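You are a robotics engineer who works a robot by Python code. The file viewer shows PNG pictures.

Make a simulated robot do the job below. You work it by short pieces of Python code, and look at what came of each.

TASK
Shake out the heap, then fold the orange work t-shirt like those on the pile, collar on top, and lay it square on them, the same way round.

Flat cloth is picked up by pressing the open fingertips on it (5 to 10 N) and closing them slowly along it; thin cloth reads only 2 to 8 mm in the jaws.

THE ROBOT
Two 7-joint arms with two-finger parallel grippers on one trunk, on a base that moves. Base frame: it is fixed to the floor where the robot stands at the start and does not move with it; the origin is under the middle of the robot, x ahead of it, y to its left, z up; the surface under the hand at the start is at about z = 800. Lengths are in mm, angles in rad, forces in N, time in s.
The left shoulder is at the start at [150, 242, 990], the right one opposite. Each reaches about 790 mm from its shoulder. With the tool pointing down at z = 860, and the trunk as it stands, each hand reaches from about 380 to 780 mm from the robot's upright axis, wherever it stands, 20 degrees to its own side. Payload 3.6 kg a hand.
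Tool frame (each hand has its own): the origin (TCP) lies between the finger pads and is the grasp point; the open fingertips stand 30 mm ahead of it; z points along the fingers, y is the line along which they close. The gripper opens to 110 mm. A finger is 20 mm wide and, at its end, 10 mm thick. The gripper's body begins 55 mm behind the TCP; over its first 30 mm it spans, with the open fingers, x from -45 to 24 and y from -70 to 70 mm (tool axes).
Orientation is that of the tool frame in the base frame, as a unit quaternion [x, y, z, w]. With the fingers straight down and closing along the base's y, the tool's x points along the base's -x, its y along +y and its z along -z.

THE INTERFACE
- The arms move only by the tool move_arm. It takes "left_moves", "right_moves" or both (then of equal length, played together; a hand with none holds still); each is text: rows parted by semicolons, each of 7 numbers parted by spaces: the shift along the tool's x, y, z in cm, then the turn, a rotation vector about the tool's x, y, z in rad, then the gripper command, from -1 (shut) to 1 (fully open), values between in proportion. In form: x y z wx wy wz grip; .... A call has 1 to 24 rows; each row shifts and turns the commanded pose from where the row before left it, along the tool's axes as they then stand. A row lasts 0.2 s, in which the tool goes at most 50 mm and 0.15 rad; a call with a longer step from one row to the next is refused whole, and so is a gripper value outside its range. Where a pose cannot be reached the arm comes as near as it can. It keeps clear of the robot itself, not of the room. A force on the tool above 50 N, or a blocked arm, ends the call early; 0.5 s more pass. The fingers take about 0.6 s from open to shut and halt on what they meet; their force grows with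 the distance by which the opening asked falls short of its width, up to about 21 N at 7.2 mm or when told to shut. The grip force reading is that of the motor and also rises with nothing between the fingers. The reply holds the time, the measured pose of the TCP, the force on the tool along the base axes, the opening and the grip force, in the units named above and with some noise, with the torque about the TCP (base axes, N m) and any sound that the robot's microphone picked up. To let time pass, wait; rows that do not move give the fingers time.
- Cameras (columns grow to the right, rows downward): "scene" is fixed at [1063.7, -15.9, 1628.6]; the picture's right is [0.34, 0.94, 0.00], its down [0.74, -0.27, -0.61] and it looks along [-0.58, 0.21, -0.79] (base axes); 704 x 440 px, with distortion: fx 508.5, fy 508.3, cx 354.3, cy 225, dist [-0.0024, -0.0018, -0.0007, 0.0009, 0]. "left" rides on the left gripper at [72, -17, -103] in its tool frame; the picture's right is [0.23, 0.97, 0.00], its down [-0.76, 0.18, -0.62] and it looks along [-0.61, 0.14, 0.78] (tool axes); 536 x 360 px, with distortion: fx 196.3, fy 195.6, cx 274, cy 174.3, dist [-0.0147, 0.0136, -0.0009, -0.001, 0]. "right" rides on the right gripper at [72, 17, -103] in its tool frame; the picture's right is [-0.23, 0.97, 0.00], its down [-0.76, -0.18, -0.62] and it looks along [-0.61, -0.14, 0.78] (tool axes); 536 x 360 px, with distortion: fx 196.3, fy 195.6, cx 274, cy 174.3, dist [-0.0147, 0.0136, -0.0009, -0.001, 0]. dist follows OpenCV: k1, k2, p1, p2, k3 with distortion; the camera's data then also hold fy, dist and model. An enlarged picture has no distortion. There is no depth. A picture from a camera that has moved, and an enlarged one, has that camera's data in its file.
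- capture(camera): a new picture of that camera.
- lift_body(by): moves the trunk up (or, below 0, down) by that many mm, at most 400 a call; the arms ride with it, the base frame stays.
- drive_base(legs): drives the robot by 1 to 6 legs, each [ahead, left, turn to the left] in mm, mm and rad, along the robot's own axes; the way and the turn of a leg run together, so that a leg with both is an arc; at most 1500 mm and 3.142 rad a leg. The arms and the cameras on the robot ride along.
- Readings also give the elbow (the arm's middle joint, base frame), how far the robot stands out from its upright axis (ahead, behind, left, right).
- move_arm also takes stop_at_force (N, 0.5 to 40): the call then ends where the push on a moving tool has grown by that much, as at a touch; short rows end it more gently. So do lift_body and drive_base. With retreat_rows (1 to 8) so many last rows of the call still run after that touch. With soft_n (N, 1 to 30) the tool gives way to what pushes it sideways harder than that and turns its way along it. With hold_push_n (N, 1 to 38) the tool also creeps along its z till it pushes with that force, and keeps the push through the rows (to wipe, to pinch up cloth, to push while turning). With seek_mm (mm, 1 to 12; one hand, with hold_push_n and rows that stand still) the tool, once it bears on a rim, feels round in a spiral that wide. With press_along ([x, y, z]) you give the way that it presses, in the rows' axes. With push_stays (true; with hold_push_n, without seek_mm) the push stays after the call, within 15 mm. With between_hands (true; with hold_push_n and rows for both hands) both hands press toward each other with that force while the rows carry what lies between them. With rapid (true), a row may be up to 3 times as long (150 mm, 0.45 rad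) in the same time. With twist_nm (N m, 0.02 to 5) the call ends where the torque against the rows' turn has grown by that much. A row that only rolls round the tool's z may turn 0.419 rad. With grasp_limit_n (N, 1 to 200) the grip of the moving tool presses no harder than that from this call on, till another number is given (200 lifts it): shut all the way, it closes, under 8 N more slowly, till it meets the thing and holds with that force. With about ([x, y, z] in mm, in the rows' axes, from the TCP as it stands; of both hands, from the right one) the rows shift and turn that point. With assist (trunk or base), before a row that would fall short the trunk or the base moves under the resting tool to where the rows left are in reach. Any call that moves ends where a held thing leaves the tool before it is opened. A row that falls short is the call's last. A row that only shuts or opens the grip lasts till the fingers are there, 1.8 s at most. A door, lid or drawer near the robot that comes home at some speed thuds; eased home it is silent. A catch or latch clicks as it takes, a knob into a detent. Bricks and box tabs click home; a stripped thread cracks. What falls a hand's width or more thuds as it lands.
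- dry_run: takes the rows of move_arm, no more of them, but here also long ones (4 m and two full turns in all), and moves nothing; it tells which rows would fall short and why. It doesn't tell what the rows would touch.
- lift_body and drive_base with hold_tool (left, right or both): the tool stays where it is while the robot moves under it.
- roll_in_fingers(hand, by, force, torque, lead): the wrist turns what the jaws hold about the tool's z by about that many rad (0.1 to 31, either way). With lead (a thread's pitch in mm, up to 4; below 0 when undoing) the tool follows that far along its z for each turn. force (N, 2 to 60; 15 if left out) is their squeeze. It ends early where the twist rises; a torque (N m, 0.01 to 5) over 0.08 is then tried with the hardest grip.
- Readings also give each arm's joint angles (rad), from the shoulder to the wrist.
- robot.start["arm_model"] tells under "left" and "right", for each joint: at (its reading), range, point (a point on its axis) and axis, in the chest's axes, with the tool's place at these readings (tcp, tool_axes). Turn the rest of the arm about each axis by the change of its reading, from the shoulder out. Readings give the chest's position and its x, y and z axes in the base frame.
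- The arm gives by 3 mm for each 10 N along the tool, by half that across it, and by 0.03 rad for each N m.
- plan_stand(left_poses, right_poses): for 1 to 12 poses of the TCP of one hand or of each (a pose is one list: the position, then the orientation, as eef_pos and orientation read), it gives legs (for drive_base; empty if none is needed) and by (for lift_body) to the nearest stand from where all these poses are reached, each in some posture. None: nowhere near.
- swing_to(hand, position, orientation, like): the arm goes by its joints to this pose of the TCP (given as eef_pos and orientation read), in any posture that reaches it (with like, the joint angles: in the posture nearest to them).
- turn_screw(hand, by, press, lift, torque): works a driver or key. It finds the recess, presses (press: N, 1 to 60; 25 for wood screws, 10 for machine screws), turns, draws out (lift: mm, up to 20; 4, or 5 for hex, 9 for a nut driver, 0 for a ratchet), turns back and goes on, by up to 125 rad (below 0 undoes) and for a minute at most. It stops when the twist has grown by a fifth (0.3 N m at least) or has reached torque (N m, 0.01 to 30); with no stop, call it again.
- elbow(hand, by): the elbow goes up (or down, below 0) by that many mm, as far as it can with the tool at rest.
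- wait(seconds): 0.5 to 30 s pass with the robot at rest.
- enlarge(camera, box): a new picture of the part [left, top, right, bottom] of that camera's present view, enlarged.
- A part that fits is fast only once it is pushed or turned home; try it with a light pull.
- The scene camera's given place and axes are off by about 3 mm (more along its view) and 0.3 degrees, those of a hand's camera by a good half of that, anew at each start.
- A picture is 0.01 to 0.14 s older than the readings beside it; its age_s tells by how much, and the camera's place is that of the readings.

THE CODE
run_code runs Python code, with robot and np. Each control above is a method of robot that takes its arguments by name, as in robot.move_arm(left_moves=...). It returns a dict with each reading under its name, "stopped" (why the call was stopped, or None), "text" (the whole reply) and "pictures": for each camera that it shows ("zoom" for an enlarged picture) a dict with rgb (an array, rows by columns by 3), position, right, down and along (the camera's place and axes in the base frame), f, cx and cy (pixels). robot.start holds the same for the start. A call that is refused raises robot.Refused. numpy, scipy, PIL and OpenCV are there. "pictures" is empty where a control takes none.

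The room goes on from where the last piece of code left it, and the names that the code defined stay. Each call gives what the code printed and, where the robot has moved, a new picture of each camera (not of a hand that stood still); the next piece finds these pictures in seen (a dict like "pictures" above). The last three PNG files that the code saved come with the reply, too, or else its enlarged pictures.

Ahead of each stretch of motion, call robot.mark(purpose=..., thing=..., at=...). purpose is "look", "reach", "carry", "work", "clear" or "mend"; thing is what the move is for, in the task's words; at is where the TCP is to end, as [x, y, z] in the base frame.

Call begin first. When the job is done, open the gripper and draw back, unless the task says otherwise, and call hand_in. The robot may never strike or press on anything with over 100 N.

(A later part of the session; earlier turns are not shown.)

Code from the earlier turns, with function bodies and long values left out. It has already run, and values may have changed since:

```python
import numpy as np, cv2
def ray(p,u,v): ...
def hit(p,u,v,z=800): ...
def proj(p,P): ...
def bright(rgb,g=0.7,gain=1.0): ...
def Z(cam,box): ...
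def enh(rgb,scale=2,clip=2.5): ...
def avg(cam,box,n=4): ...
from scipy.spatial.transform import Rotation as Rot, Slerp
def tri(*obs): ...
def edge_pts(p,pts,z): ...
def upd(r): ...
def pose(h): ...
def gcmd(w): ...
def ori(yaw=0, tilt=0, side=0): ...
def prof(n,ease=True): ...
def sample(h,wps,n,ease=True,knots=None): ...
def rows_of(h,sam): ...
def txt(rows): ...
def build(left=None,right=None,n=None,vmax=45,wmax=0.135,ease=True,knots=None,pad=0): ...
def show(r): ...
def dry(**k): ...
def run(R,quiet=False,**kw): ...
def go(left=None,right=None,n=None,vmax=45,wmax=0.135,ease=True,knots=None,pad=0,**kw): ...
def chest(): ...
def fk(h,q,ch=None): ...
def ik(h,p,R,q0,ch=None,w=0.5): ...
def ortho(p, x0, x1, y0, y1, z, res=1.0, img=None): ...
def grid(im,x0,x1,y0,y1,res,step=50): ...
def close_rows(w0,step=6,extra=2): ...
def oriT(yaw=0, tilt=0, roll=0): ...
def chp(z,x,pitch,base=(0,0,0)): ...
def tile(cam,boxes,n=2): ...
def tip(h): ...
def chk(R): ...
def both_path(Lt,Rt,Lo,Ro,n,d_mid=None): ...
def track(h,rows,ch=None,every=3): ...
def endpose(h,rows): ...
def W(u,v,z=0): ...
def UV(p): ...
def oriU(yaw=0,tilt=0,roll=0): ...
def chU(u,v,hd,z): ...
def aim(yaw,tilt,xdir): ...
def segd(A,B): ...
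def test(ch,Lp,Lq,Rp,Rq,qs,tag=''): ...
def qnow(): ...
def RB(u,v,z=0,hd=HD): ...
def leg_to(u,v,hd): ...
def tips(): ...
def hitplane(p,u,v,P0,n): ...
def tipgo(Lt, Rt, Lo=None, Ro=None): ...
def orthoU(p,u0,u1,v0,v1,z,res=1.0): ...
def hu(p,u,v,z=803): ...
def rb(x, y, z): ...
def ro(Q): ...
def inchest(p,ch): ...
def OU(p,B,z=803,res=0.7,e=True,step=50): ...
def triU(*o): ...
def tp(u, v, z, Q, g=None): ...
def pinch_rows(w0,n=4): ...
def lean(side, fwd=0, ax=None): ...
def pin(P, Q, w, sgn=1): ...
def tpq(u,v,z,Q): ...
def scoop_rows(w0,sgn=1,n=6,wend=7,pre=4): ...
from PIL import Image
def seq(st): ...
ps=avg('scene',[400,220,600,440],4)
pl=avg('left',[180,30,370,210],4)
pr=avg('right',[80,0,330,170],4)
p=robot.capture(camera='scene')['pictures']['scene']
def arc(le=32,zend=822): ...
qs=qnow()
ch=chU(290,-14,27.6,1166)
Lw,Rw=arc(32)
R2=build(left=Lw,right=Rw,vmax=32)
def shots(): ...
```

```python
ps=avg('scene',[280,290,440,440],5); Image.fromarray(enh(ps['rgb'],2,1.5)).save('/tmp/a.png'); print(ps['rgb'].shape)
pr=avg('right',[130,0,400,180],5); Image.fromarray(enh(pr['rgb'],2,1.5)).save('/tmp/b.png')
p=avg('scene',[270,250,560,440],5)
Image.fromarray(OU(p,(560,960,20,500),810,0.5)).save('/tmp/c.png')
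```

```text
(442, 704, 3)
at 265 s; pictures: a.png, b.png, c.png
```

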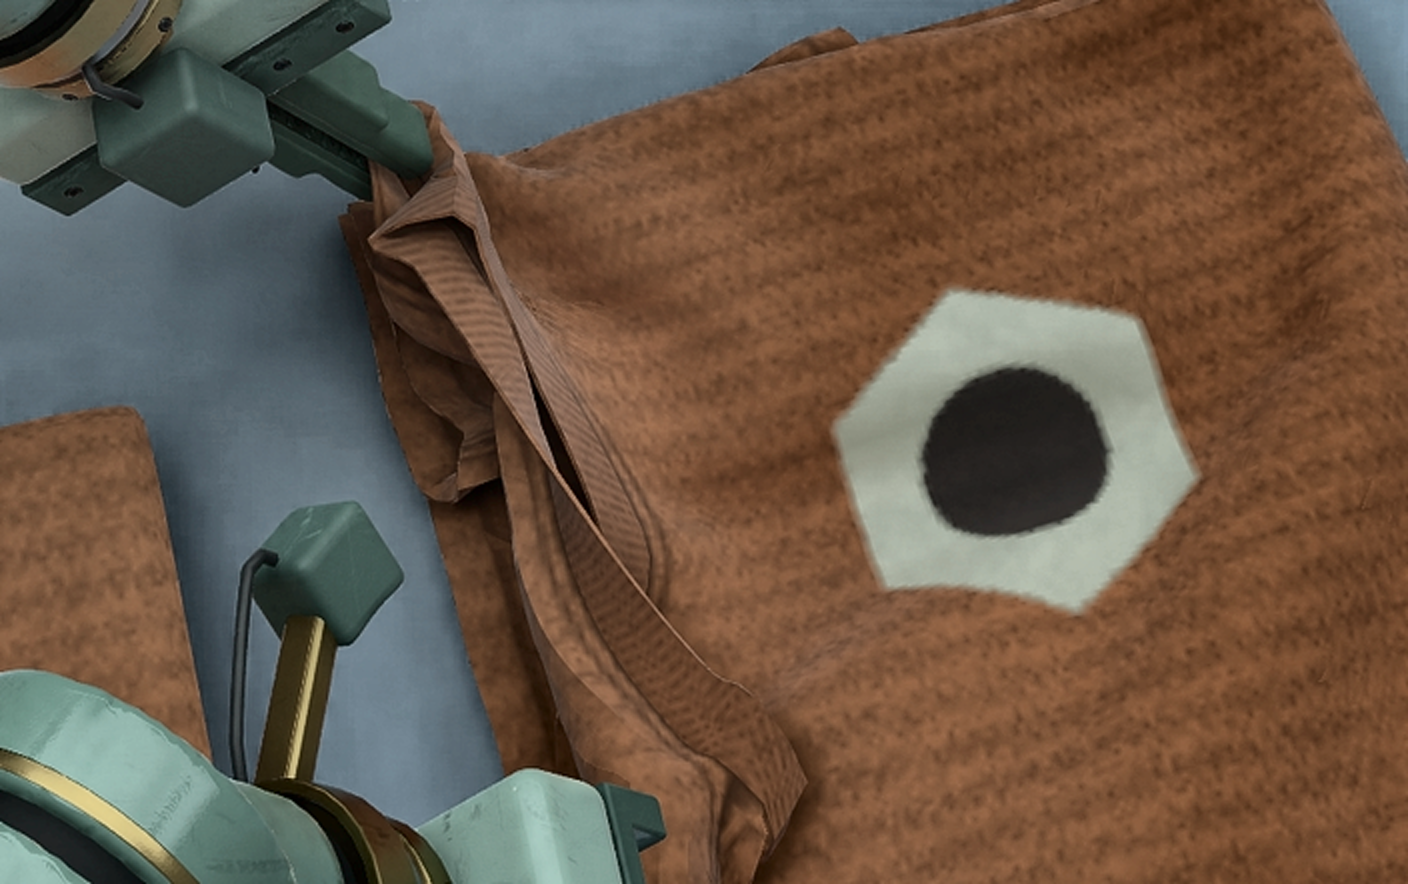

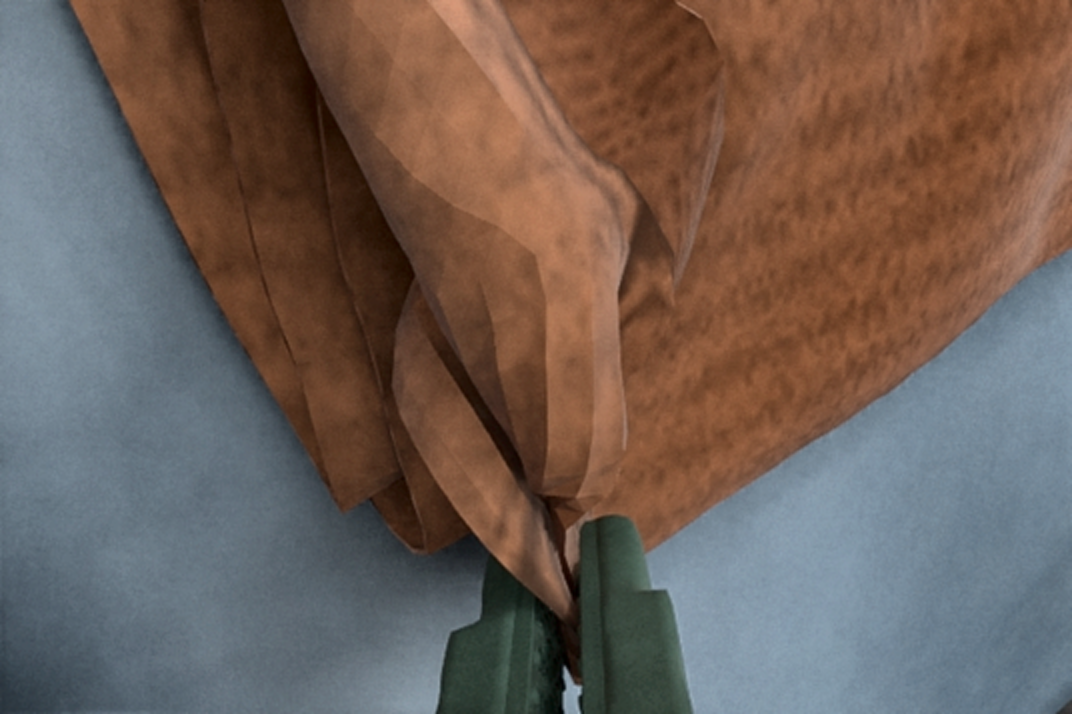

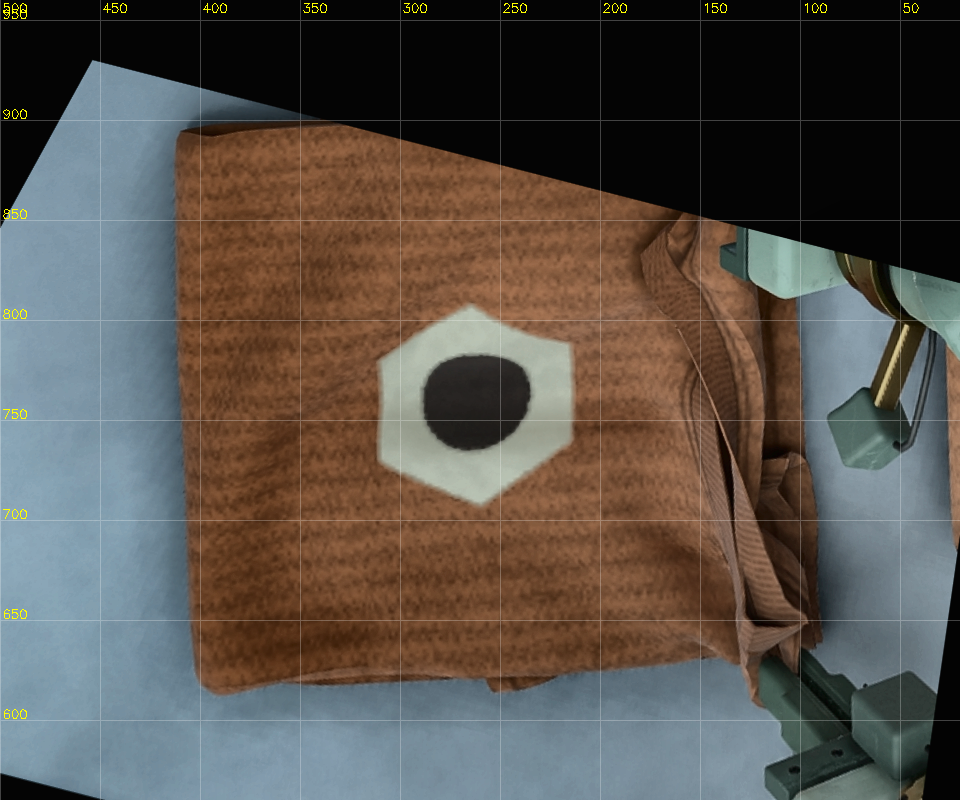

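```python
Lq=lean(37,5,3); Rq=lean(41,6,3)
Lw=[tp(641,110,824,Lq)]; Rw=[tp(891,128,825,Rq)]
R3=build(left=Lw,right=Rw,vmax=12)
ok=chk(R3)
qs=qnow(); ch=chU(289,-14,27.6,1166)
test(ch,Lw[0][0],Lw[0][1],Rw[0][0],Rw[0][1],qs)
# release + retreat, tested in one dry run with the set-down
def rel():
    a=[tp(641,110,830,Lq,gcmd(22)),tp(641,92,850,lean(28,5,3),gcmd(40)),tp(641,85,890,lean(12,3,3),gcmd(60))]
    b=[tp(891,128,831,Rq,gcmd(24)),tp(891,108,852,lean(32,6,3),gcmd(40)),tp(891,100,890,lean(12,5,3),gcmd(60))]
    return a,b
a,b=rel()
Rall=build(left=Lw+a,right=Rw+b,n=14,ease=False,knots=[3,6,9,14])
print(chk(Rall))
for x,y in zip(a,b): test(ch,x[0],x[1],y[0],y[1],qs)
```

```text
rows 3 {'left': (np.float64(0.8), np.float64(0.029)), 'right': (np.float64(0.8), np.float64(0.029))}
every row is in reach
 L [ 1.6 -0.4 -2.   1.4  2.2 -2.3  2.3] e0 R [ 1.4  0.8 -1.7  1.5 -1.7  0.6 -2.2] e0 gap 227 elbz 1112.0 1090.0
rows 14 {'left': (np.float64(1.2), np.float64(0.056)), 'right': (np.float64(1.2), np.float64(0.07))}
every row is in reach
True
 L [ 1.6 -0.4 -2.   1.5  2.2 -2.3  2.3] e0 R [ 1.5  0.8 -1.7  1.6 -1.7  0.6 -2.2] e0 gap 227 elbz 1117.0 1093.0
 L [ 1.6 -0.3 -1.9  1.6  2.1 -2.2  2.3] e0 R [ 1.6  0.8 -1.8  1.6 -1.8  0.8 -2.1] e0 gap 230 elbz 1122.0 1124.0
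 L [ 1.6 -0.1 -1.7  1.7  2.1 -2.1  2.2] e0 R [ 1.8  0.6 -1.9  1.5 -1.8  1.3 -2.2] e0 gap 226 elbz 1121.0 1182.0
at 270 s; pictures: scene
```

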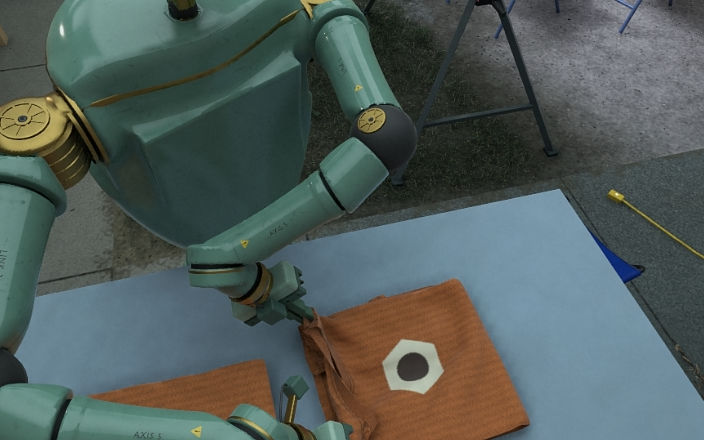

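```python
robot.mark(purpose='work',thing='fold the orange t-shirt in half, collar onto hem',at=[float(x) for x in Lw[0][0]])
r=run(R3); tips()
a,b=rel()
R4=build(left=a,right=b,n=9,ease=False,knots=[3,6,9])
if chk(R4):
    robot.mark(purpose='clear',thing='orange t-shirt shoulders',at=[float(x) for x in a[-1][0]])
    r=run(R4); tips()
P=shots()
```

```text
t=270.9 stopped=None
 left p=[645.1  31.  847.2] z=[ 0.11  0.6  -0.79] y=[0.03 0.8  0.6 ] F=[0.4 0.5 0.9] w=3.4 gf=21.1 q=[ 1.63 -0.41 -2.04  1.46  2.15 -2.22  2.26]
 right p=[894.7  24.1 848. ] z=[ 0.13  0.65 -0.75] y=[0.03 0.75 0.66] F=[-1.2  1.4  0.9] w=5.9 gf=13.4 q=[ 1.44  0.8  -1.7   1.55 -1.7   0.62 -2.19]
 base [287.0, -41.1, 0.387] chest [346.2, -19.4, 1167.1] trunk [-280.0, 483.0] 
 left joints allow a turn about the tool's z of: [5.585, -0.698] | right joints allow a turn about the tool's z of: [5.934, -0.698]
tipsUV [640. 104. 831.] [890. 121. 833.] d 250 baseUV [290. -14.] hd 27.6
rows 9 {'left': (np.float64(1.7), np.float64(0.094)), 'right': (np.float64(1.6), np.float64(0.116))}
every row is in reach
t=273.3 stopped=None
 left p=[644.4  19.  919.6] z=[ 0.06  0.2  -0.98] y=[0.04 0.98 0.21] F=[-0.1  0.   0. ] w=60.3 gf=0.1 q=[ 1.63 -0.12 -1.67  1.74  2.1  -2.11  2.16]
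 right p=[893.9   9.3 918.4] z=[ 0.1   0.2  -0.97] y=[0.04 0.98 0.21] F=[-0.3  0.6  0.4] w=60.1 gf=0.0 q=[ 1.84  0.63 -1.91  1.55 -1.87  1.26 -2.15]
 base [286.9, -41.1, 0.387] chest [346.8, -19.1, 1166.2] trunk [-280.0, 483.0] 
 left joints allow a turn about the tool's z of: [5.585, -1.396] | right joints allow a turn about the tool's z of: [5.585, -0.873]
tipsUV [641.  84. 900.] [891.  98. 899.] d 251 baseUV [289. -14.] hd 27.6
at 274 s; pictures: scene, right, left, c_scene.png, c_left.png, c_right.png
```

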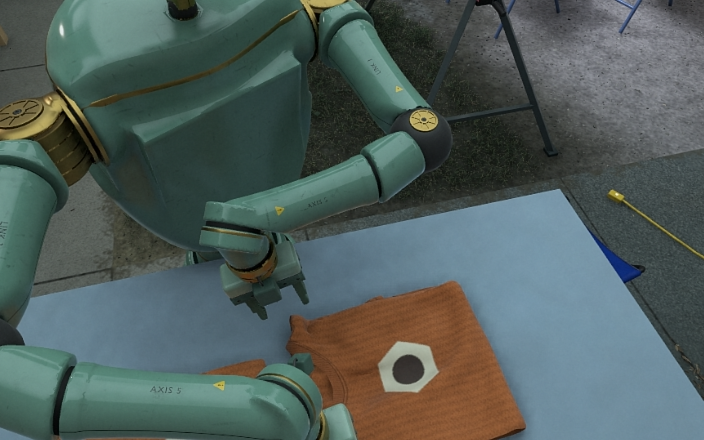

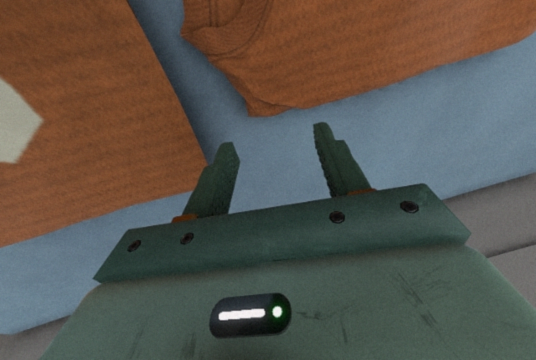

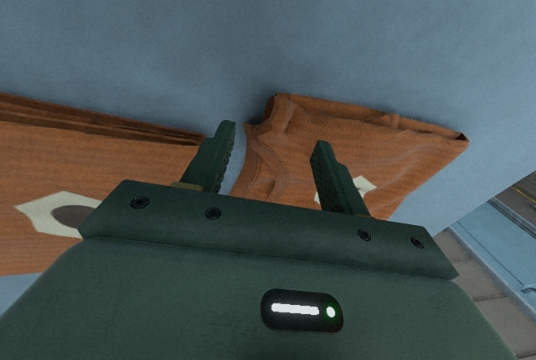

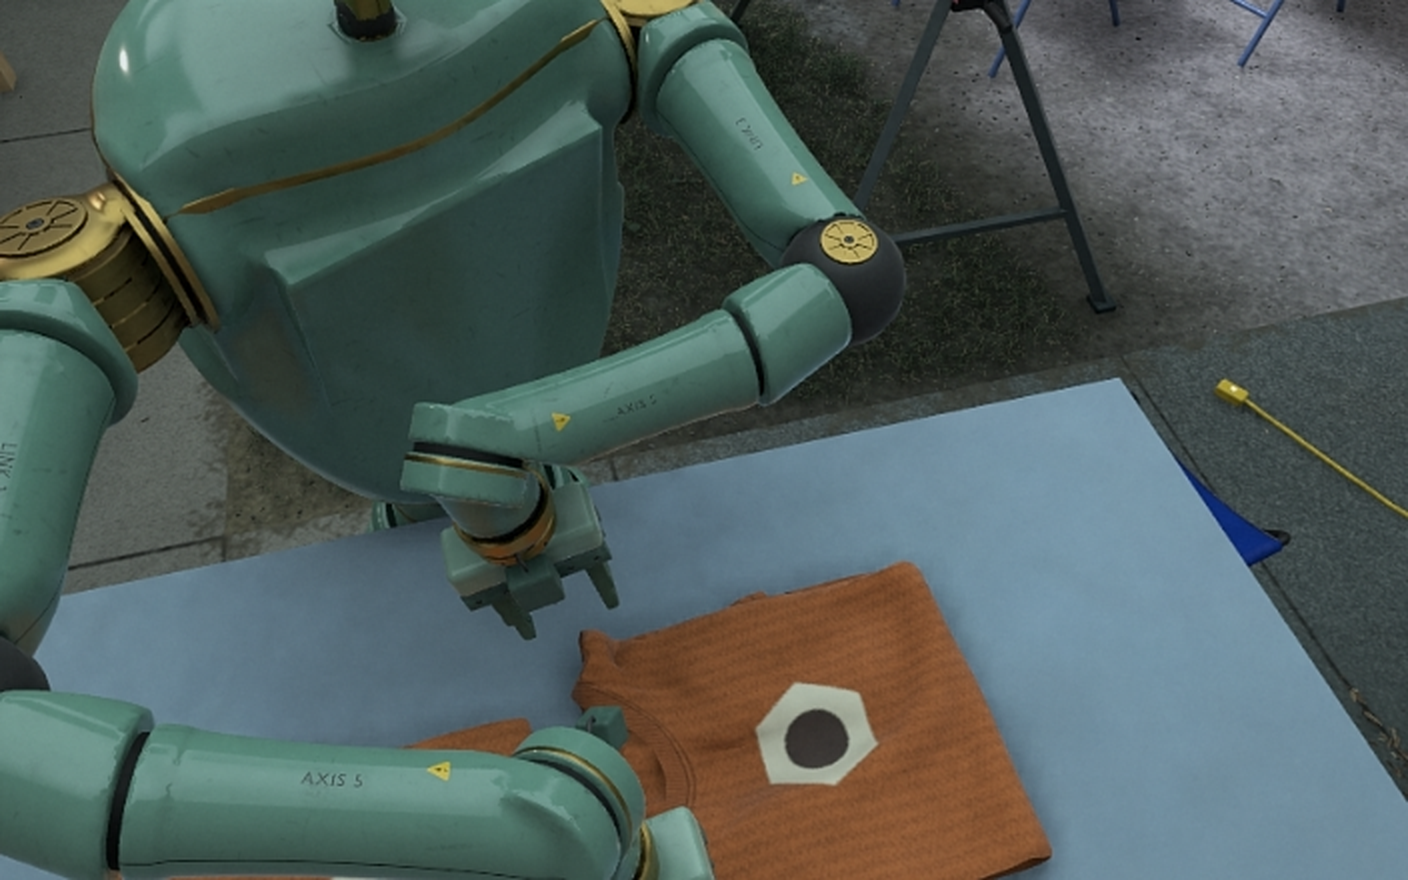

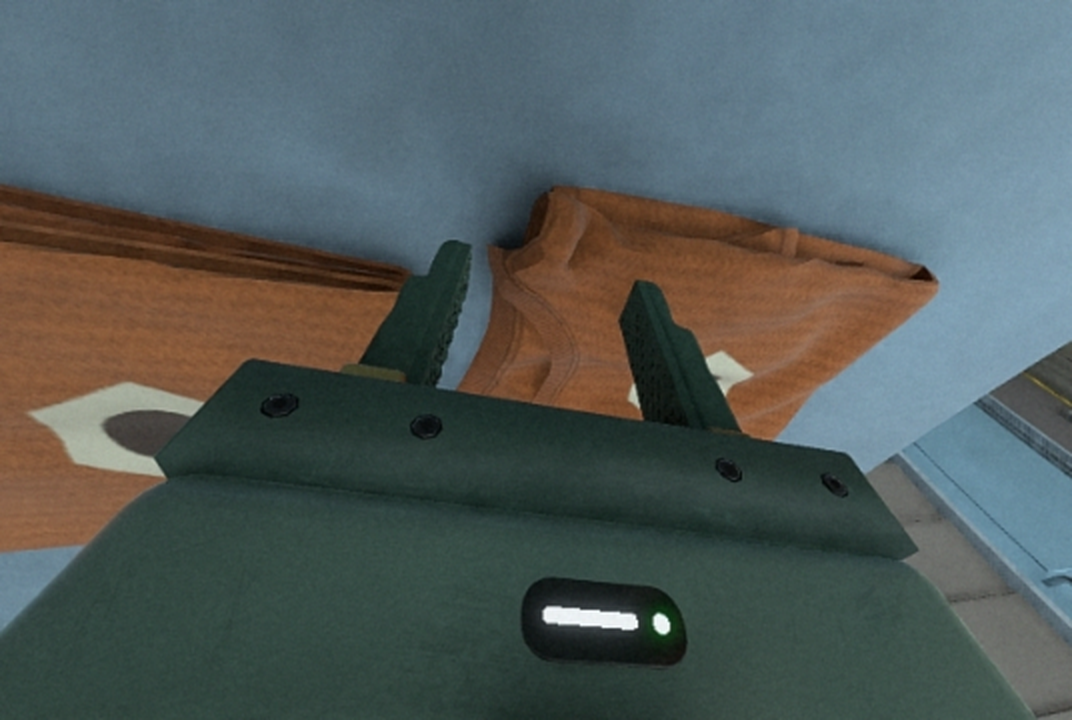

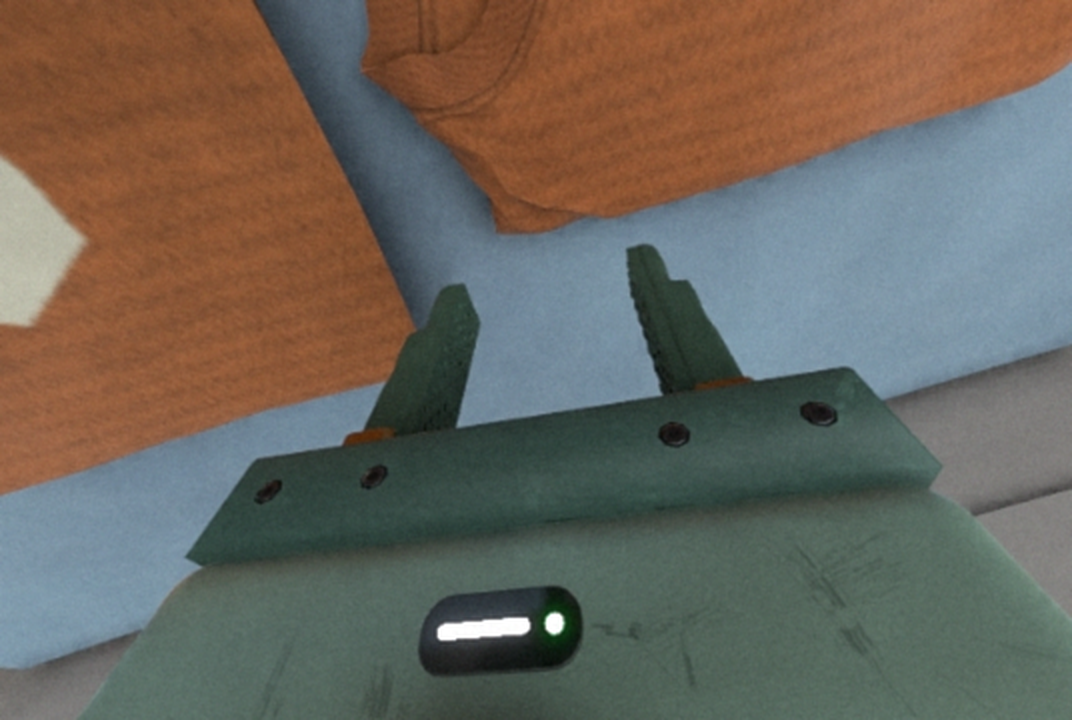

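```python
ps=avg('scene',[270,260,560,440],5)
Image.fromarray(OU(ps,(560,960,0,460),812,0.5)).save('/tmp/a.png')
pr=avg('right',[120,0,400,170],5)
Image.fromarray(OU(pr,(780,990,-20,300),812,0.3,step=20)).save('/tmp/b.png')
pl=avg('left',[200,60,480,230],5)
Image.fromarray(OU(pl,(580,800,-20,420),808,0.35,step=20)).save('/tmp/c.png')
```

```text
at 274 s; pictures: a.png, b.png, c.png
```

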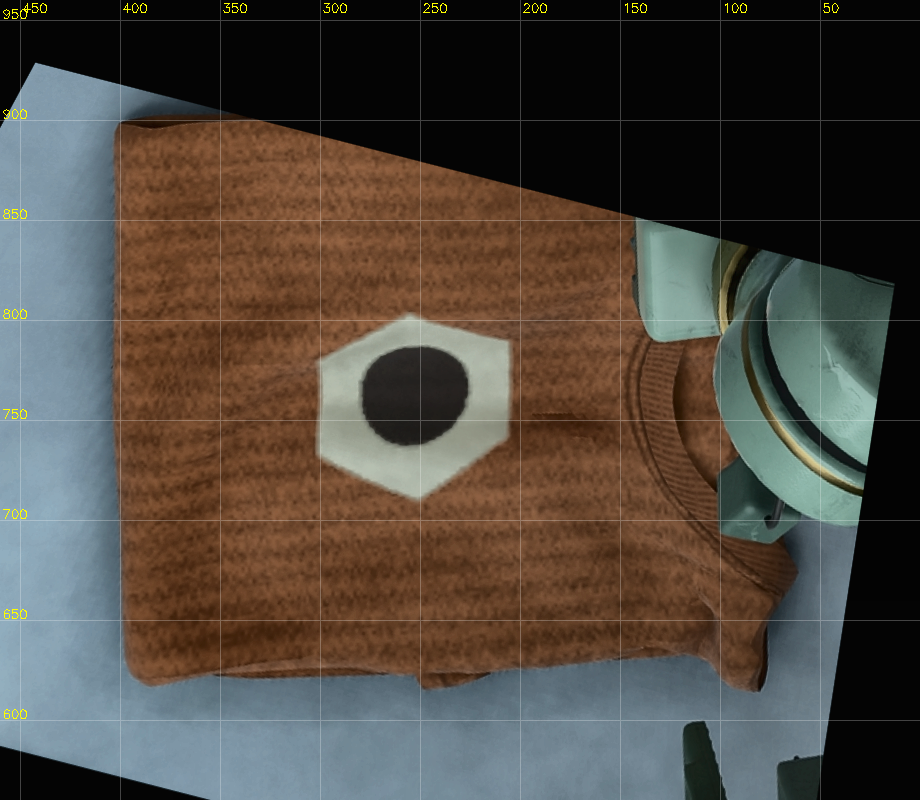

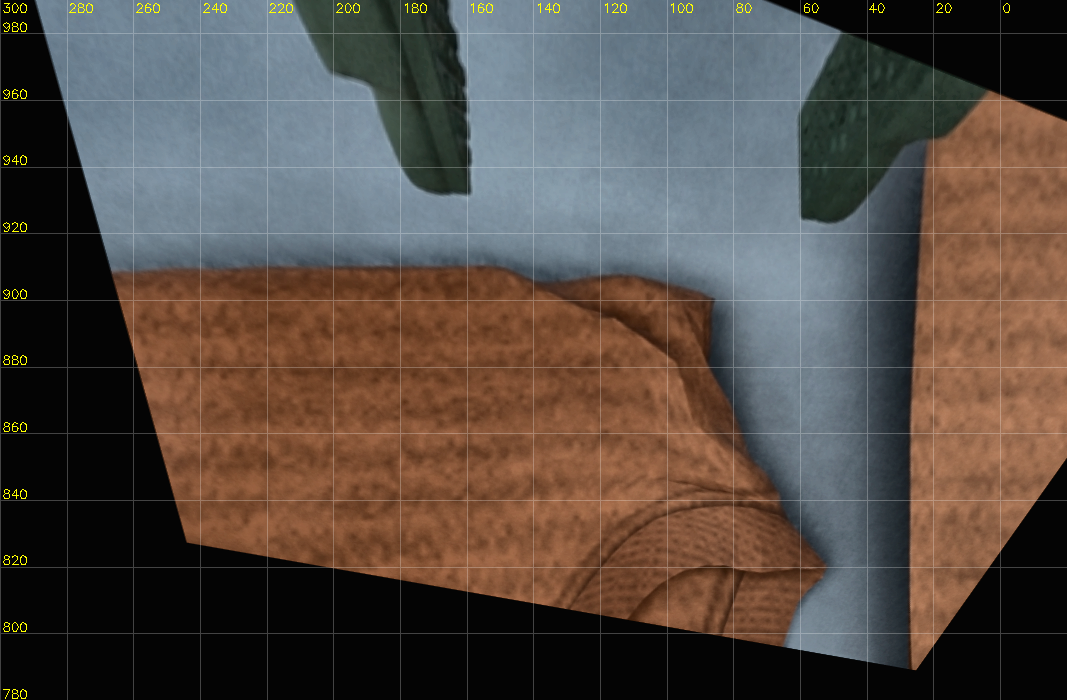

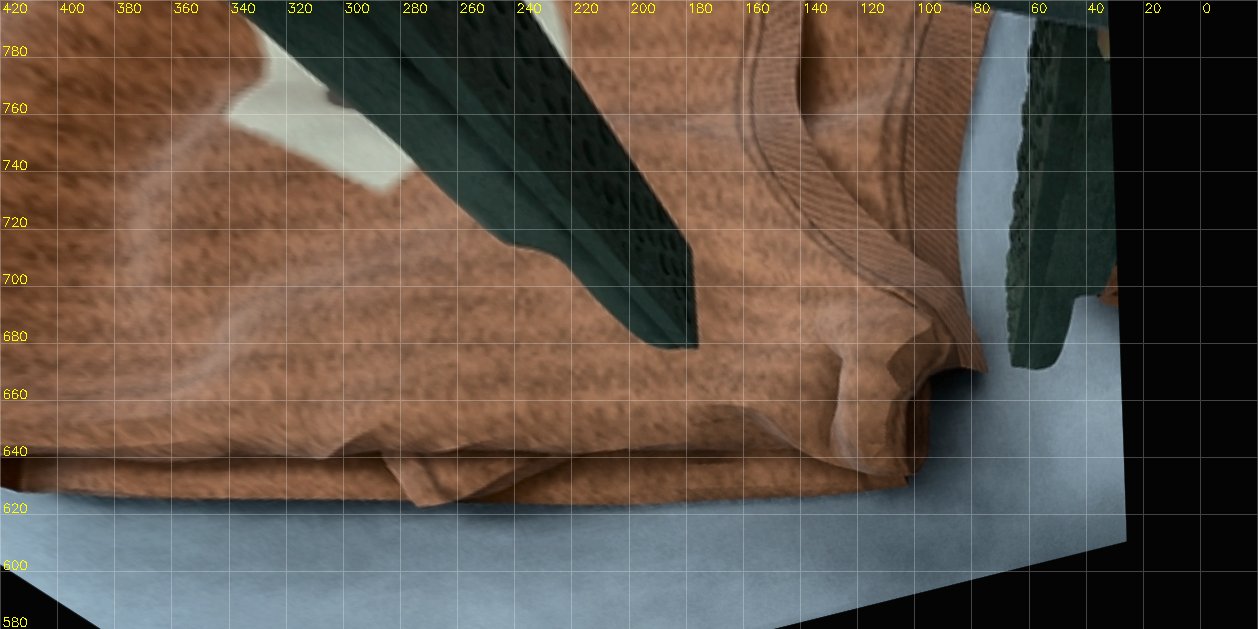

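```python
pl2=avg('left',[230,70,340,145],6); Image.fromarray(enh(pl2['rgb'],2,2)).save('/tmp/a.png')
pr2=avg('right',[190,40,340,140],6); Image.fromarray(enh(pr2['rgb'],2,2)).save('/tmp/b.png')
ps2=avg('scene',[275,300,365,360],6); Image.fromarray(enh(ps2['rgb'],1.5,2)).save('/tmp/c.png')
```

```text
at 274 s; pictures: a.png, b.png, c.png
```

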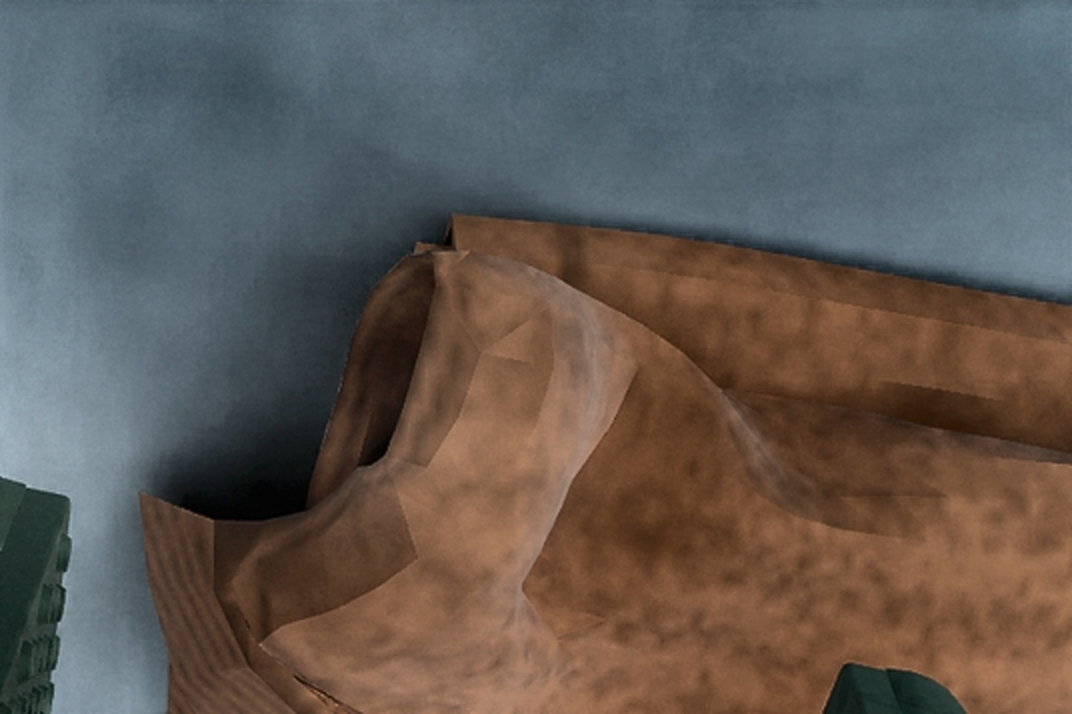

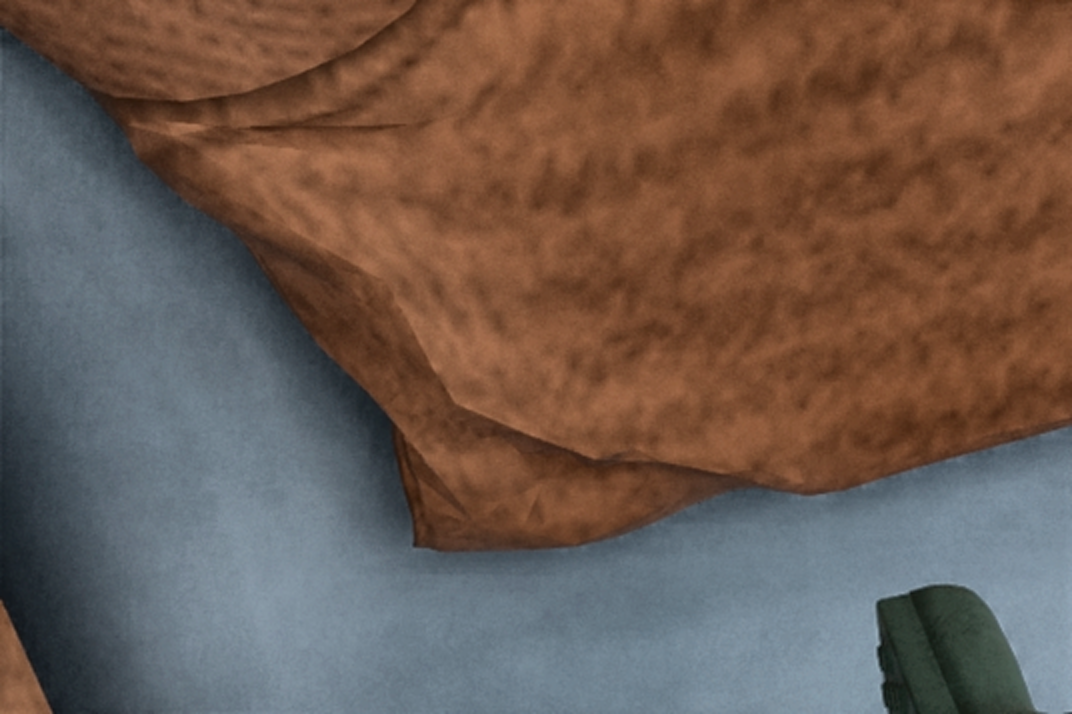

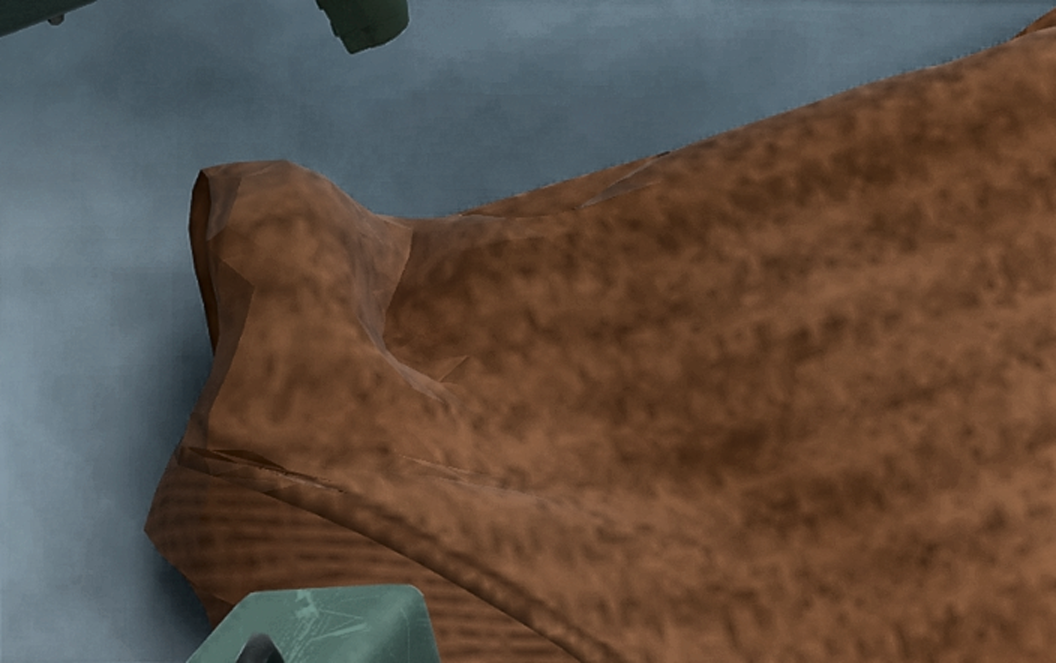

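```python
def side(inw,tilt=0,ax=1.3): return lean(-tilt,inw,ax)*Rot.from_euler('z',90,degrees=True)
print(side(10).as_matrix().round(2))
def evalseq(b0,b1,verbose=False):
    qs=qnow(); out=[]
    cur=(289,-14,27.6)
    S=[]
    pl,ql=pose('left'); pr,qr=pose('right')
    for s in (0.33,0.66,1):
        b=tuple(np.array(cur)*(1-s)+np.array(b0)*s)
        S.append((b,tpq(644,135,880,Slerp([0,1],Rot.concatenate([ql,side(9)]))(s)),tpq(886,140,880,Slerp([0,1],Rot.concatenate([qr,side(-9)]))(s))))
    S+=[(b0,tpq(644,135,806,side(9)),tpq(886,140,806,side(-9))),
        (b0,tpq(664,135,806,side(19)),tpq(866,140,806,side(-19))),
        (b0,tpq(690,135,950,side(15,25)),tpq(895,140,950,side(-12,25))),
        (b0,tpq(728,135,1090,side(12,45)),tpq(936,137,1090,side(-8,45))),
        (b1,tpq(728,135+b1[1]-b0[1],1090,side(12,45)),tpq(936,137+b1[1]-b0[1],1090,side(-8,45))),
        (b1,tpq(728,-70,1019,side(12,45)),tpq(936,-70,1019,side(-8,45))),
        (b1,tpq(728,-195,890,side(12,30)),tpq(936,-195,890,side(-8,30))),
        (b1,tpq(728,-240,836,side(15,5)),tpq(936,-240,836,side(-12,5)))]
    worst=0;mg=9;gap=1e9
    for b,L,R in S:
        ch=chU(*b,1166)
        if verbose: test(ch,*L,*R,qs,str(np.round(b)))
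        else:
            Pp={}
            for h,(p,Q) in (('left',L),('right',R)):
                q,e=ik(h,np.array(p),Q,qs[h],ch); qs[h]=q; worst=max(worst,e)
                rg=np.array(robot.start['arm_model'][h]['range']); mg=min(mg,(q-rg[:,0]).min(),(rg[:,1]-q).min())
                Pp[h]=np.vstack([fk(h,q,ch)[2][[1,3,5,6]],p])
            gap=min(gap,segd(Pp['left'],Pp['right']))
    return worst,mg,gap
for hd in (27.6,38,48):
    for v0 in (-14,40,90):
        for dv in (-120,-250):
            print(hd,v0,dv,np.round(evalseq((295,v0,hd),(295,v0+dv,hd)),2))
```

```text
[[ 0.07  0.98  0.17]
 [ 1.   -0.07 -0.01]
 [-0.    0.17 -0.98]]
27.6 -14 -120 [ 79.29   0.   100.29]
27.6 -14 -250 [ 98.74   0.   138.85]
27.6 40 -120 [ 91.8    0.   137.02]
27.6 40 -250 [64.44  0.   95.29]
27.6 90 -120 [131.63   0.   139.05]
27.6 90 -250 [ 61.97   0.   106.28]
38 -14 -120 [ 95.39   0.   157.05]
38 -14 -250 [ 68.22   0.   113.72]
38 40 -120 [135.36   0.   163.28]
38 40 -250 [ 82.26   0.   118.49]
38 90 -120 [172.24   0.   173.19]
38 90 -250 [ 91.2    0.   104.04]
48 -14 -120 [134.42   0.   180.38]
48 -14 -250 [ 95.48   0.   128.56]
48 40 -120 [169.37   0.   192.54]
48 40 -250 [ 84.14   0.   189.52]
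48 90 -120 [199.95   0.   185.9 ]
48 90 -250 [117.23   0.   185.9 ]
at 274 s; pictures: none, as the robot has not moved
```

```python
evalseq((295,-14,27.6),(295,-300,27.6),True); print()
evalseq((295,0,42),(295,-350,42),True)
```

```text
[291. -14.  28.] L [ 1.5  0.1 -1.6  1.9  2.  -2.2  1.6] e0 R [ 1.8  0.4 -1.9  1.3 -1.9  1.4 -1.7] e0 gap 238 elbz 1087.0 1173.0
[293. -14.  28.] L [ 1.4  0.1 -1.5  2.   1.9 -2.2  1.1] e0 R [ 1.8  0.4 -1.9  1.2 -1.8  1.6 -1.3] e0 gap 248 elbz 1055.0 1168.0
[295. -14.  28.] L [ 1.3  0.2 -1.4  2.   1.9 -2.3  0.5] e0 R [ 1.8  0.3 -1.9  1.  -1.8  1.7 -1. ] e0 gap 251 elbz 1024.0 1159.0
[295. -14.  28.] L [ 1.1  0.2 -1.4  1.9  1.6 -2.1  0.3] e0 R [ 1.6  0.2 -1.9  0.9 -1.8  1.6 -1. ] e0 gap 251 elbz 975.0 1114.0
[295. -14.  28.] L [ 1.   0.2 -1.4  2.   1.3 -2.   0.2] e0 R [ 1.6  0.2 -1.9  0.7 -1.7  1.7 -1.2] e0 gap 222 elbz 965.0 1102.0
[295. -14.  28.] L [ 1.2  0.3 -1.   2.   1.8 -1.9  0.1] e0 R [ 1.8 -0.2 -2.2  0.2 -2.1  2.5 -1.7] e19 gap 182 elbz 1014.0 1155.0
[295. -14.  28.] L [ 1.4  0.2 -0.8  1.7  2.2 -1.9 -0. ] e0 R [ 2.  -0.2 -2.6  0.3 -2.3  2.9 -2.1] e79 gap 139 elbz 1066.0 1224.0
[ 295. -300.   28.] L [ 1.4  0.2 -0.8  1.7  2.2 -1.9 -0. ] e0 R [ 2.  -0.2 -2.6  0.3 -2.3  2.9 -2.1] e79 gap 139 elbz 1066.0 1224.0
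[ 295. -300.   28.] L [ 1.2  0.4 -0.7  1.7  2.2 -1.9 -0.3] e0 R [ 1.8 -0.3 -2.2  0.2 -2.5  2.8 -2. ] e123 gap 162 elbz 1021.0 1175.0
[ 295. -300.   28.] L [ 1.   0.1 -1.   1.7  1.6 -1.8 -0.1] e0 R [ 1.6 -0.1 -1.7  0.2 -2.6  2.4 -1.7] e22 gap 168 elbz 967.0 1122.0
[ 295. -300.   28.] L [ 1.1 -0.1 -1.3  1.6  1.4 -2.   0.1] e0 R [ 1.4  0.4 -1.3  0.8 -2.5  2.1 -1.4] e0 gap 217 elbz 981.0 1082.0

[291.  -9.  32.] L [ 1.5 -0.  -1.6  1.8  1.9 -2.2  1.5] e0 R [ 1.8  0.6 -1.9  1.5 -1.9  1.4 -1.6] e0 gap 243 elbz 1084.0 1176.0
[293.  -5.  37.] L [ 1.4 -0.1 -1.5  1.8  1.8 -2.2  0.9] e0 R [ 1.8  0.7 -1.9  1.5 -1.9  1.5 -1.2] e0 gap 248 elbz 1051.0 1175.0
[295.   0.  42.] L [ 1.2 -0.1 -1.4  1.7  1.8 -2.3  0.3] e0 R [ 1.8  0.8 -1.9  1.5 -1.8  1.6 -0.8] e0 gap 251 elbz 1023.0 1170.0
[295   0  42] L [ 1.1 -0.1 -1.5  1.7  1.5 -2.1  0.1] e0 R [ 1.7  0.8 -1.9  1.4 -1.8  1.5 -0.7] e0 gap 251 elbz 980.0 1132.0
[295   0  42] L [ 1.1 -0.1 -1.5  1.7  1.3 -1.9  0. ] e0 R [ 1.6  0.7 -1.9  1.3 -1.7  1.6 -0.9] e0 gap 222 elbz 971.0 1122.0
[295   0  42] L [ 1.2 -0.  -1.1  1.7  1.8 -1.9 -0.1] e0 R [ 2.   0.4 -2.2  1.  -1.8  2.2 -1.1] e0 gap 219 elbz 1020.0 1219.0
[295   0  42] L [ 1.4 -0.1 -0.9  1.4  2.1 -1.9 -0.2] e0 R [ 2.1  0.2 -2.6  0.6 -2.3  2.9 -2. ] e29 gap 168 elbz 1082.0 1260.0
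[ 295 -350   42] L [ 1.4 -0.1 -0.9  1.4  2.1 -1.9 -0.2] e0 R [ 2.1  0.2 -2.6  0.6 -2.3  2.9 -2. ] e29 gap 168 elbz 1082.0 1260.0
[ 295 -350   42] L [ 1.3  0.  -0.8  1.2  2.2 -2.  -0.5] e0 R [ 1.9 -0.1 -2.6  0.2 -2.3  2.9 -2. ] e101 gap 169 elbz 1052.0 1176.0
[ 295 -350   42] L [ 1.1 -0.1 -1.   1.4  1.7 -1.8 -0.4] e0 R [ 1.6  0.  -2.3  0.  -2.   2.4 -1.7] e2 gap 158 elbz 987.0 1103.0
[ 295 -350   42] L [ 1.1 -0.3 -1.3  1.4  1.3 -1.9 -0.2] e0 R [ 1.5  0.2 -2.1  0.  -1.7  2.  -1.8] e50 gap 139 elbz 994.0 1085.0
at 274 s; pictures: none, as the robot has not moved
```

```python
def ev2(b0,b1,ts=(0,5,15,22,8),vride=-60,zr=1045):
    qs=qnow(); pl,ql=pose('left'); pr,qr=pose('right'); S=[]
    for s in (0.33,0.66,1):
        S.append((b0,tpq(649,138,880,Slerp([0,1],Rot.concatenate([ql,side(6)]))(s)),tpq(881,137,880,Slerp([0,1],Rot.concatenate([qr,side(-6)]))(s))))
    S+=[(b0,tpq(649,138,806,side(8)),tpq(881,137,806,side(-8))),
        (b0,tpq(675,138,806,side(20)),tpq(851,137,806,side(-20))),
        (b0,tpq(700,138,930,side(15,ts[0])),tpq(880,137,930,side(-12,ts[0]))),
        (b0,tpq(740,138,zr,side(12,ts[1])),tpq(920,137,zr,side(-4,ts[1]))),
        (b1,tpq(740,138+b1[1]-b0[1],zr,side(12,ts[1])),tpq(920,137+b1[1]-b0[1],zr,side(-4,ts[1]))),
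        (b1,tpq(740,-150,950,side(12,ts[2])),tpq(920,-150,950,side(-6,ts[2]))),
        (b1,tpq(740,-205,890,side(14,ts[3])),tpq(920,-205,890,side(-10,ts[3]))),
        (b1,tpq(740,-238,840,side(16,ts[4])),tpq(920,-240,840,side(-14,ts[4])))]
    for b,L,R in S: test(chU(*b,1166),*L,*R,qs,str(np.round(b)))
ev2((289,-14,27.6),(295,-215,27.6)); print()
ev2((289,-14,27.6),(295,-260,27.6))
```

```text
[289. -14.  28.] L [ 1.5  0.1 -1.6  1.9  2.  -2.2  1.6] e0 R [ 1.8  0.5 -1.9  1.4 -1.9  1.4 -1.7] e0 gap 227 elbz 1084.0 1173.0
[289. -14.  28.] L [ 1.4  0.1 -1.4  1.9  1.9 -2.3  1. ] e0 R [ 1.8  0.4 -1.9  1.2 -1.9  1.5 -1.3] e0 gap 236 elbz 1053.0 1170.0
[289. -14.  28.] L [ 1.3  0.1 -1.3  1.9  1.9 -2.3  0.4] e0 R [ 1.8  0.3 -1.9  1.1 -1.8  1.6 -0.9] e0 gap 238 elbz 1024.0 1162.0
[289. -14.  28.] L [ 1.1  0.2 -1.4  1.9  1.6 -2.2  0.2] e0 R [ 1.6  0.3 -1.9  0.9 -1.8  1.6 -1. ] e0 gap 240 elbz 973.0 1115.0
[289. -14.  28.] L [ 1.   0.2 -1.4  1.9  1.3 -2.   0.2] e0 R [ 1.6  0.2 -1.8  0.7 -1.7  1.7 -1.2] e0 gap 197 elbz 963.0 1103.0
[289. -14.  28.] L [ 1.4  0.1 -1.3  1.9  1.8 -2.2  0.3] e0 R [ 1.8  0.3 -1.9  1.  -1.7  1.8 -1.1] e0 gap 194 elbz 1073.0 1183.0
[289. -14.  28.] L [ 1.7  0.  -1.2  1.6  2.2 -2.2  0.2] e0 R [ 2.   0.1 -2.   0.7 -1.8  2.1 -1.4] e0 gap 178 elbz 1153.0 1245.0
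[ 295. -215.   28.] L [ 1.7  0.1 -1.2  1.6  2.2 -2.2  0.3] e0 R [ 2.1  0.2 -2.   0.7 -1.8  2.1 -1.3] e0 gap 184 elbz 1154.0 1248.0
[ 295. -215.   28.] L [ 1.4 -0.1 -1.2  1.6  1.8 -2.   0.2] e0 R [ 2.   0.4 -2.1  1.  -1.9  2.  -1.2] e0 gap 189 elbz 1064.0 1215.0
[ 295. -215.   28.] L [ 1.2 -0.1 -1.3  1.6  1.5 -1.7  0.1] e0 R [ 1.9  0.4 -2.1  1.  -1.9  2.  -1.2] e0 gap 192 elbz 1012.0 1184.0
[ 295. -215.   28.] L [ 1.2 -0.3 -1.4  1.4  1.4 -1.8  0.2] e0 R [ 1.7  0.6 -2.   1.1 -1.8  1.7 -1.2] e0 gap 196 elbz 1018.0 1152.0

[289. -14.  28.] L [ 1.5  0.1 -1.6  1.9  2.  -2.2  1.6] e0 R [ 1.8  0.5 -1.9  1.4 -1.9  1.4 -1.7] e0 gap 227 elbz 1084.0 1173.0
[289. -14.  28.] L [ 1.4  0.1 -1.4  1.9  1.9 -2.3  1. ] e0 R [ 1.8  0.4 -1.9  1.2 -1.9  1.5 -1.3] e0 gap 236 elbz 1053.0 1170.0
[289. -14.  28.] L [ 1.3  0.1 -1.3  1.9  1.9 -2.3  0.4] e0 R [ 1.8  0.3 -1.9  1.1 -1.8  1.6 -0.9] e0 gap 238 elbz 1024.0 1162.0
[289. -14.  28.] L [ 1.1  0.2 -1.4  1.9  1.6 -2.2  0.2] e0 R [ 1.6  0.3 -1.9  0.9 -1.8  1.6 -1. ] e0 gap 240 elbz 973.0 1115.0
[289. -14.  28.] L [ 1.   0.2 -1.4  1.9  1.3 -2.   0.2] e0 R [ 1.6  0.2 -1.8  0.7 -1.7  1.7 -1.2] e0 gap 197 elbz 963.0 1103.0
[289. -14.  28.] L [ 1.4  0.1 -1.3  1.9  1.8 -2.2  0.3] e0 R [ 1.8  0.3 -1.9  1.  -1.7  1.8 -1.1] e0 gap 194 elbz 1073.0 1183.0
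[289. -14.  28.] L [ 1.7  0.  -1.2  1.6  2.2 -2.2  0.2] e0 R [ 2.   0.1 -2.   0.7 -1.8  2.1 -1.4] e0 gap 178 elbz 1153.0 1245.0
[ 295. -260.   28.] L [ 1.7  0.1 -1.2  1.6  2.2 -2.2  0.3] e0 R [ 2.1  0.2 -2.   0.7 -1.8  2.1 -1.3] e0 gap 184 elbz 1154.0 1248.0
[ 295. -260.   28.] L [ 1.4  0.  -1.2  1.7  1.8 -2.   0.1] e0 R [ 1.9  0.2 -2.1  0.8 -1.9  2.  -1.3] e0 gap 189 elbz 1058.0 1203.0
[ 295. -260.   28.] L [ 1.2 -0.  -1.2  1.6  1.5 -1.8  0. ] e0 R [ 1.8  0.2 -2.1  0.8 -1.9  2.  -1.3] e0 gap 192 elbz 1003.0 1171.0
[ 295. -260.   28.] L [ 1.2 -0.2 -1.4  1.5  1.4 -1.9  0.1] e0 R [ 1.7  0.5 -2.   1.  -1.8  1.8 -1.2] e0 gap 196 elbz 1005.0 1145.0
at 274 s; pictures: none, as the robot has not moved
```

```python
Lw=[tp(646,115,885,None or Slerp([0,1],Rot.concatenate([pose('left')[1],side(6)]))(0.55),gcmd(70)),tp(649,138,850,side(6),gcmd(76))]
Rw=[tp(886,120,885,Slerp([0,1],Rot.concatenate([pose('right')[1],side(-6)]))(0.55),gcmd(74)),tp(881,137,850,side(-6),gcmd(82))]
R5=build(left=Lw,right=Rw)
if chk(R5):
    robot.mark(purpose='reach',thing='folded orange t-shirt, both side edges near the collar end',at=[float(x) for x in Lw[-1][0]])
    r=run(R5); tips()
P=shots()
```

```text
rows 16 {'left': (np.float64(0.9), np.float64(0.123)), 'right': (np.float64(0.8), np.float64(0.125))}
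every row is in reach
t=277.2 stopped=None
 left p=[656.3  76.1 879.4] z=[ 0.1  -0.01 -0.99] y=[ 0.99 -0.07  0.1 ] F=[-0.2 -0.1  0.7] w=75.5 gf=0.0 q=[ 1.15  0.15 -1.31  1.9   1.8  -2.31  0.38]
 right p=[892.4  54.2 879.8] z=[-0.11  0.01 -0.99] y=[ 0.99 -0.07 -0.11] F=[-0.4  0.3  0.8] w=80.1 gf=0.2 q=[ 1.7   0.31 -1.86  1.04 -1.82  1.6  -0.89]
 base [287.0, -41.1, 0.387] chest [346.5, -19.2, 1166.6] trunk [-280.0, 483.0] 
 left joints allow a turn about the tool's z of: [3.491, -2.618] | right joints allow a turn about the tool's z of: [4.014, -2.094]
tipsUV [648. 138. 860.] [881. 138. 860.] d 233 baseUV [290. -14.] hd 27.6
at 277 s; pictures: scene, right, left, c_scene.png, c_left.png, c_right.png
```

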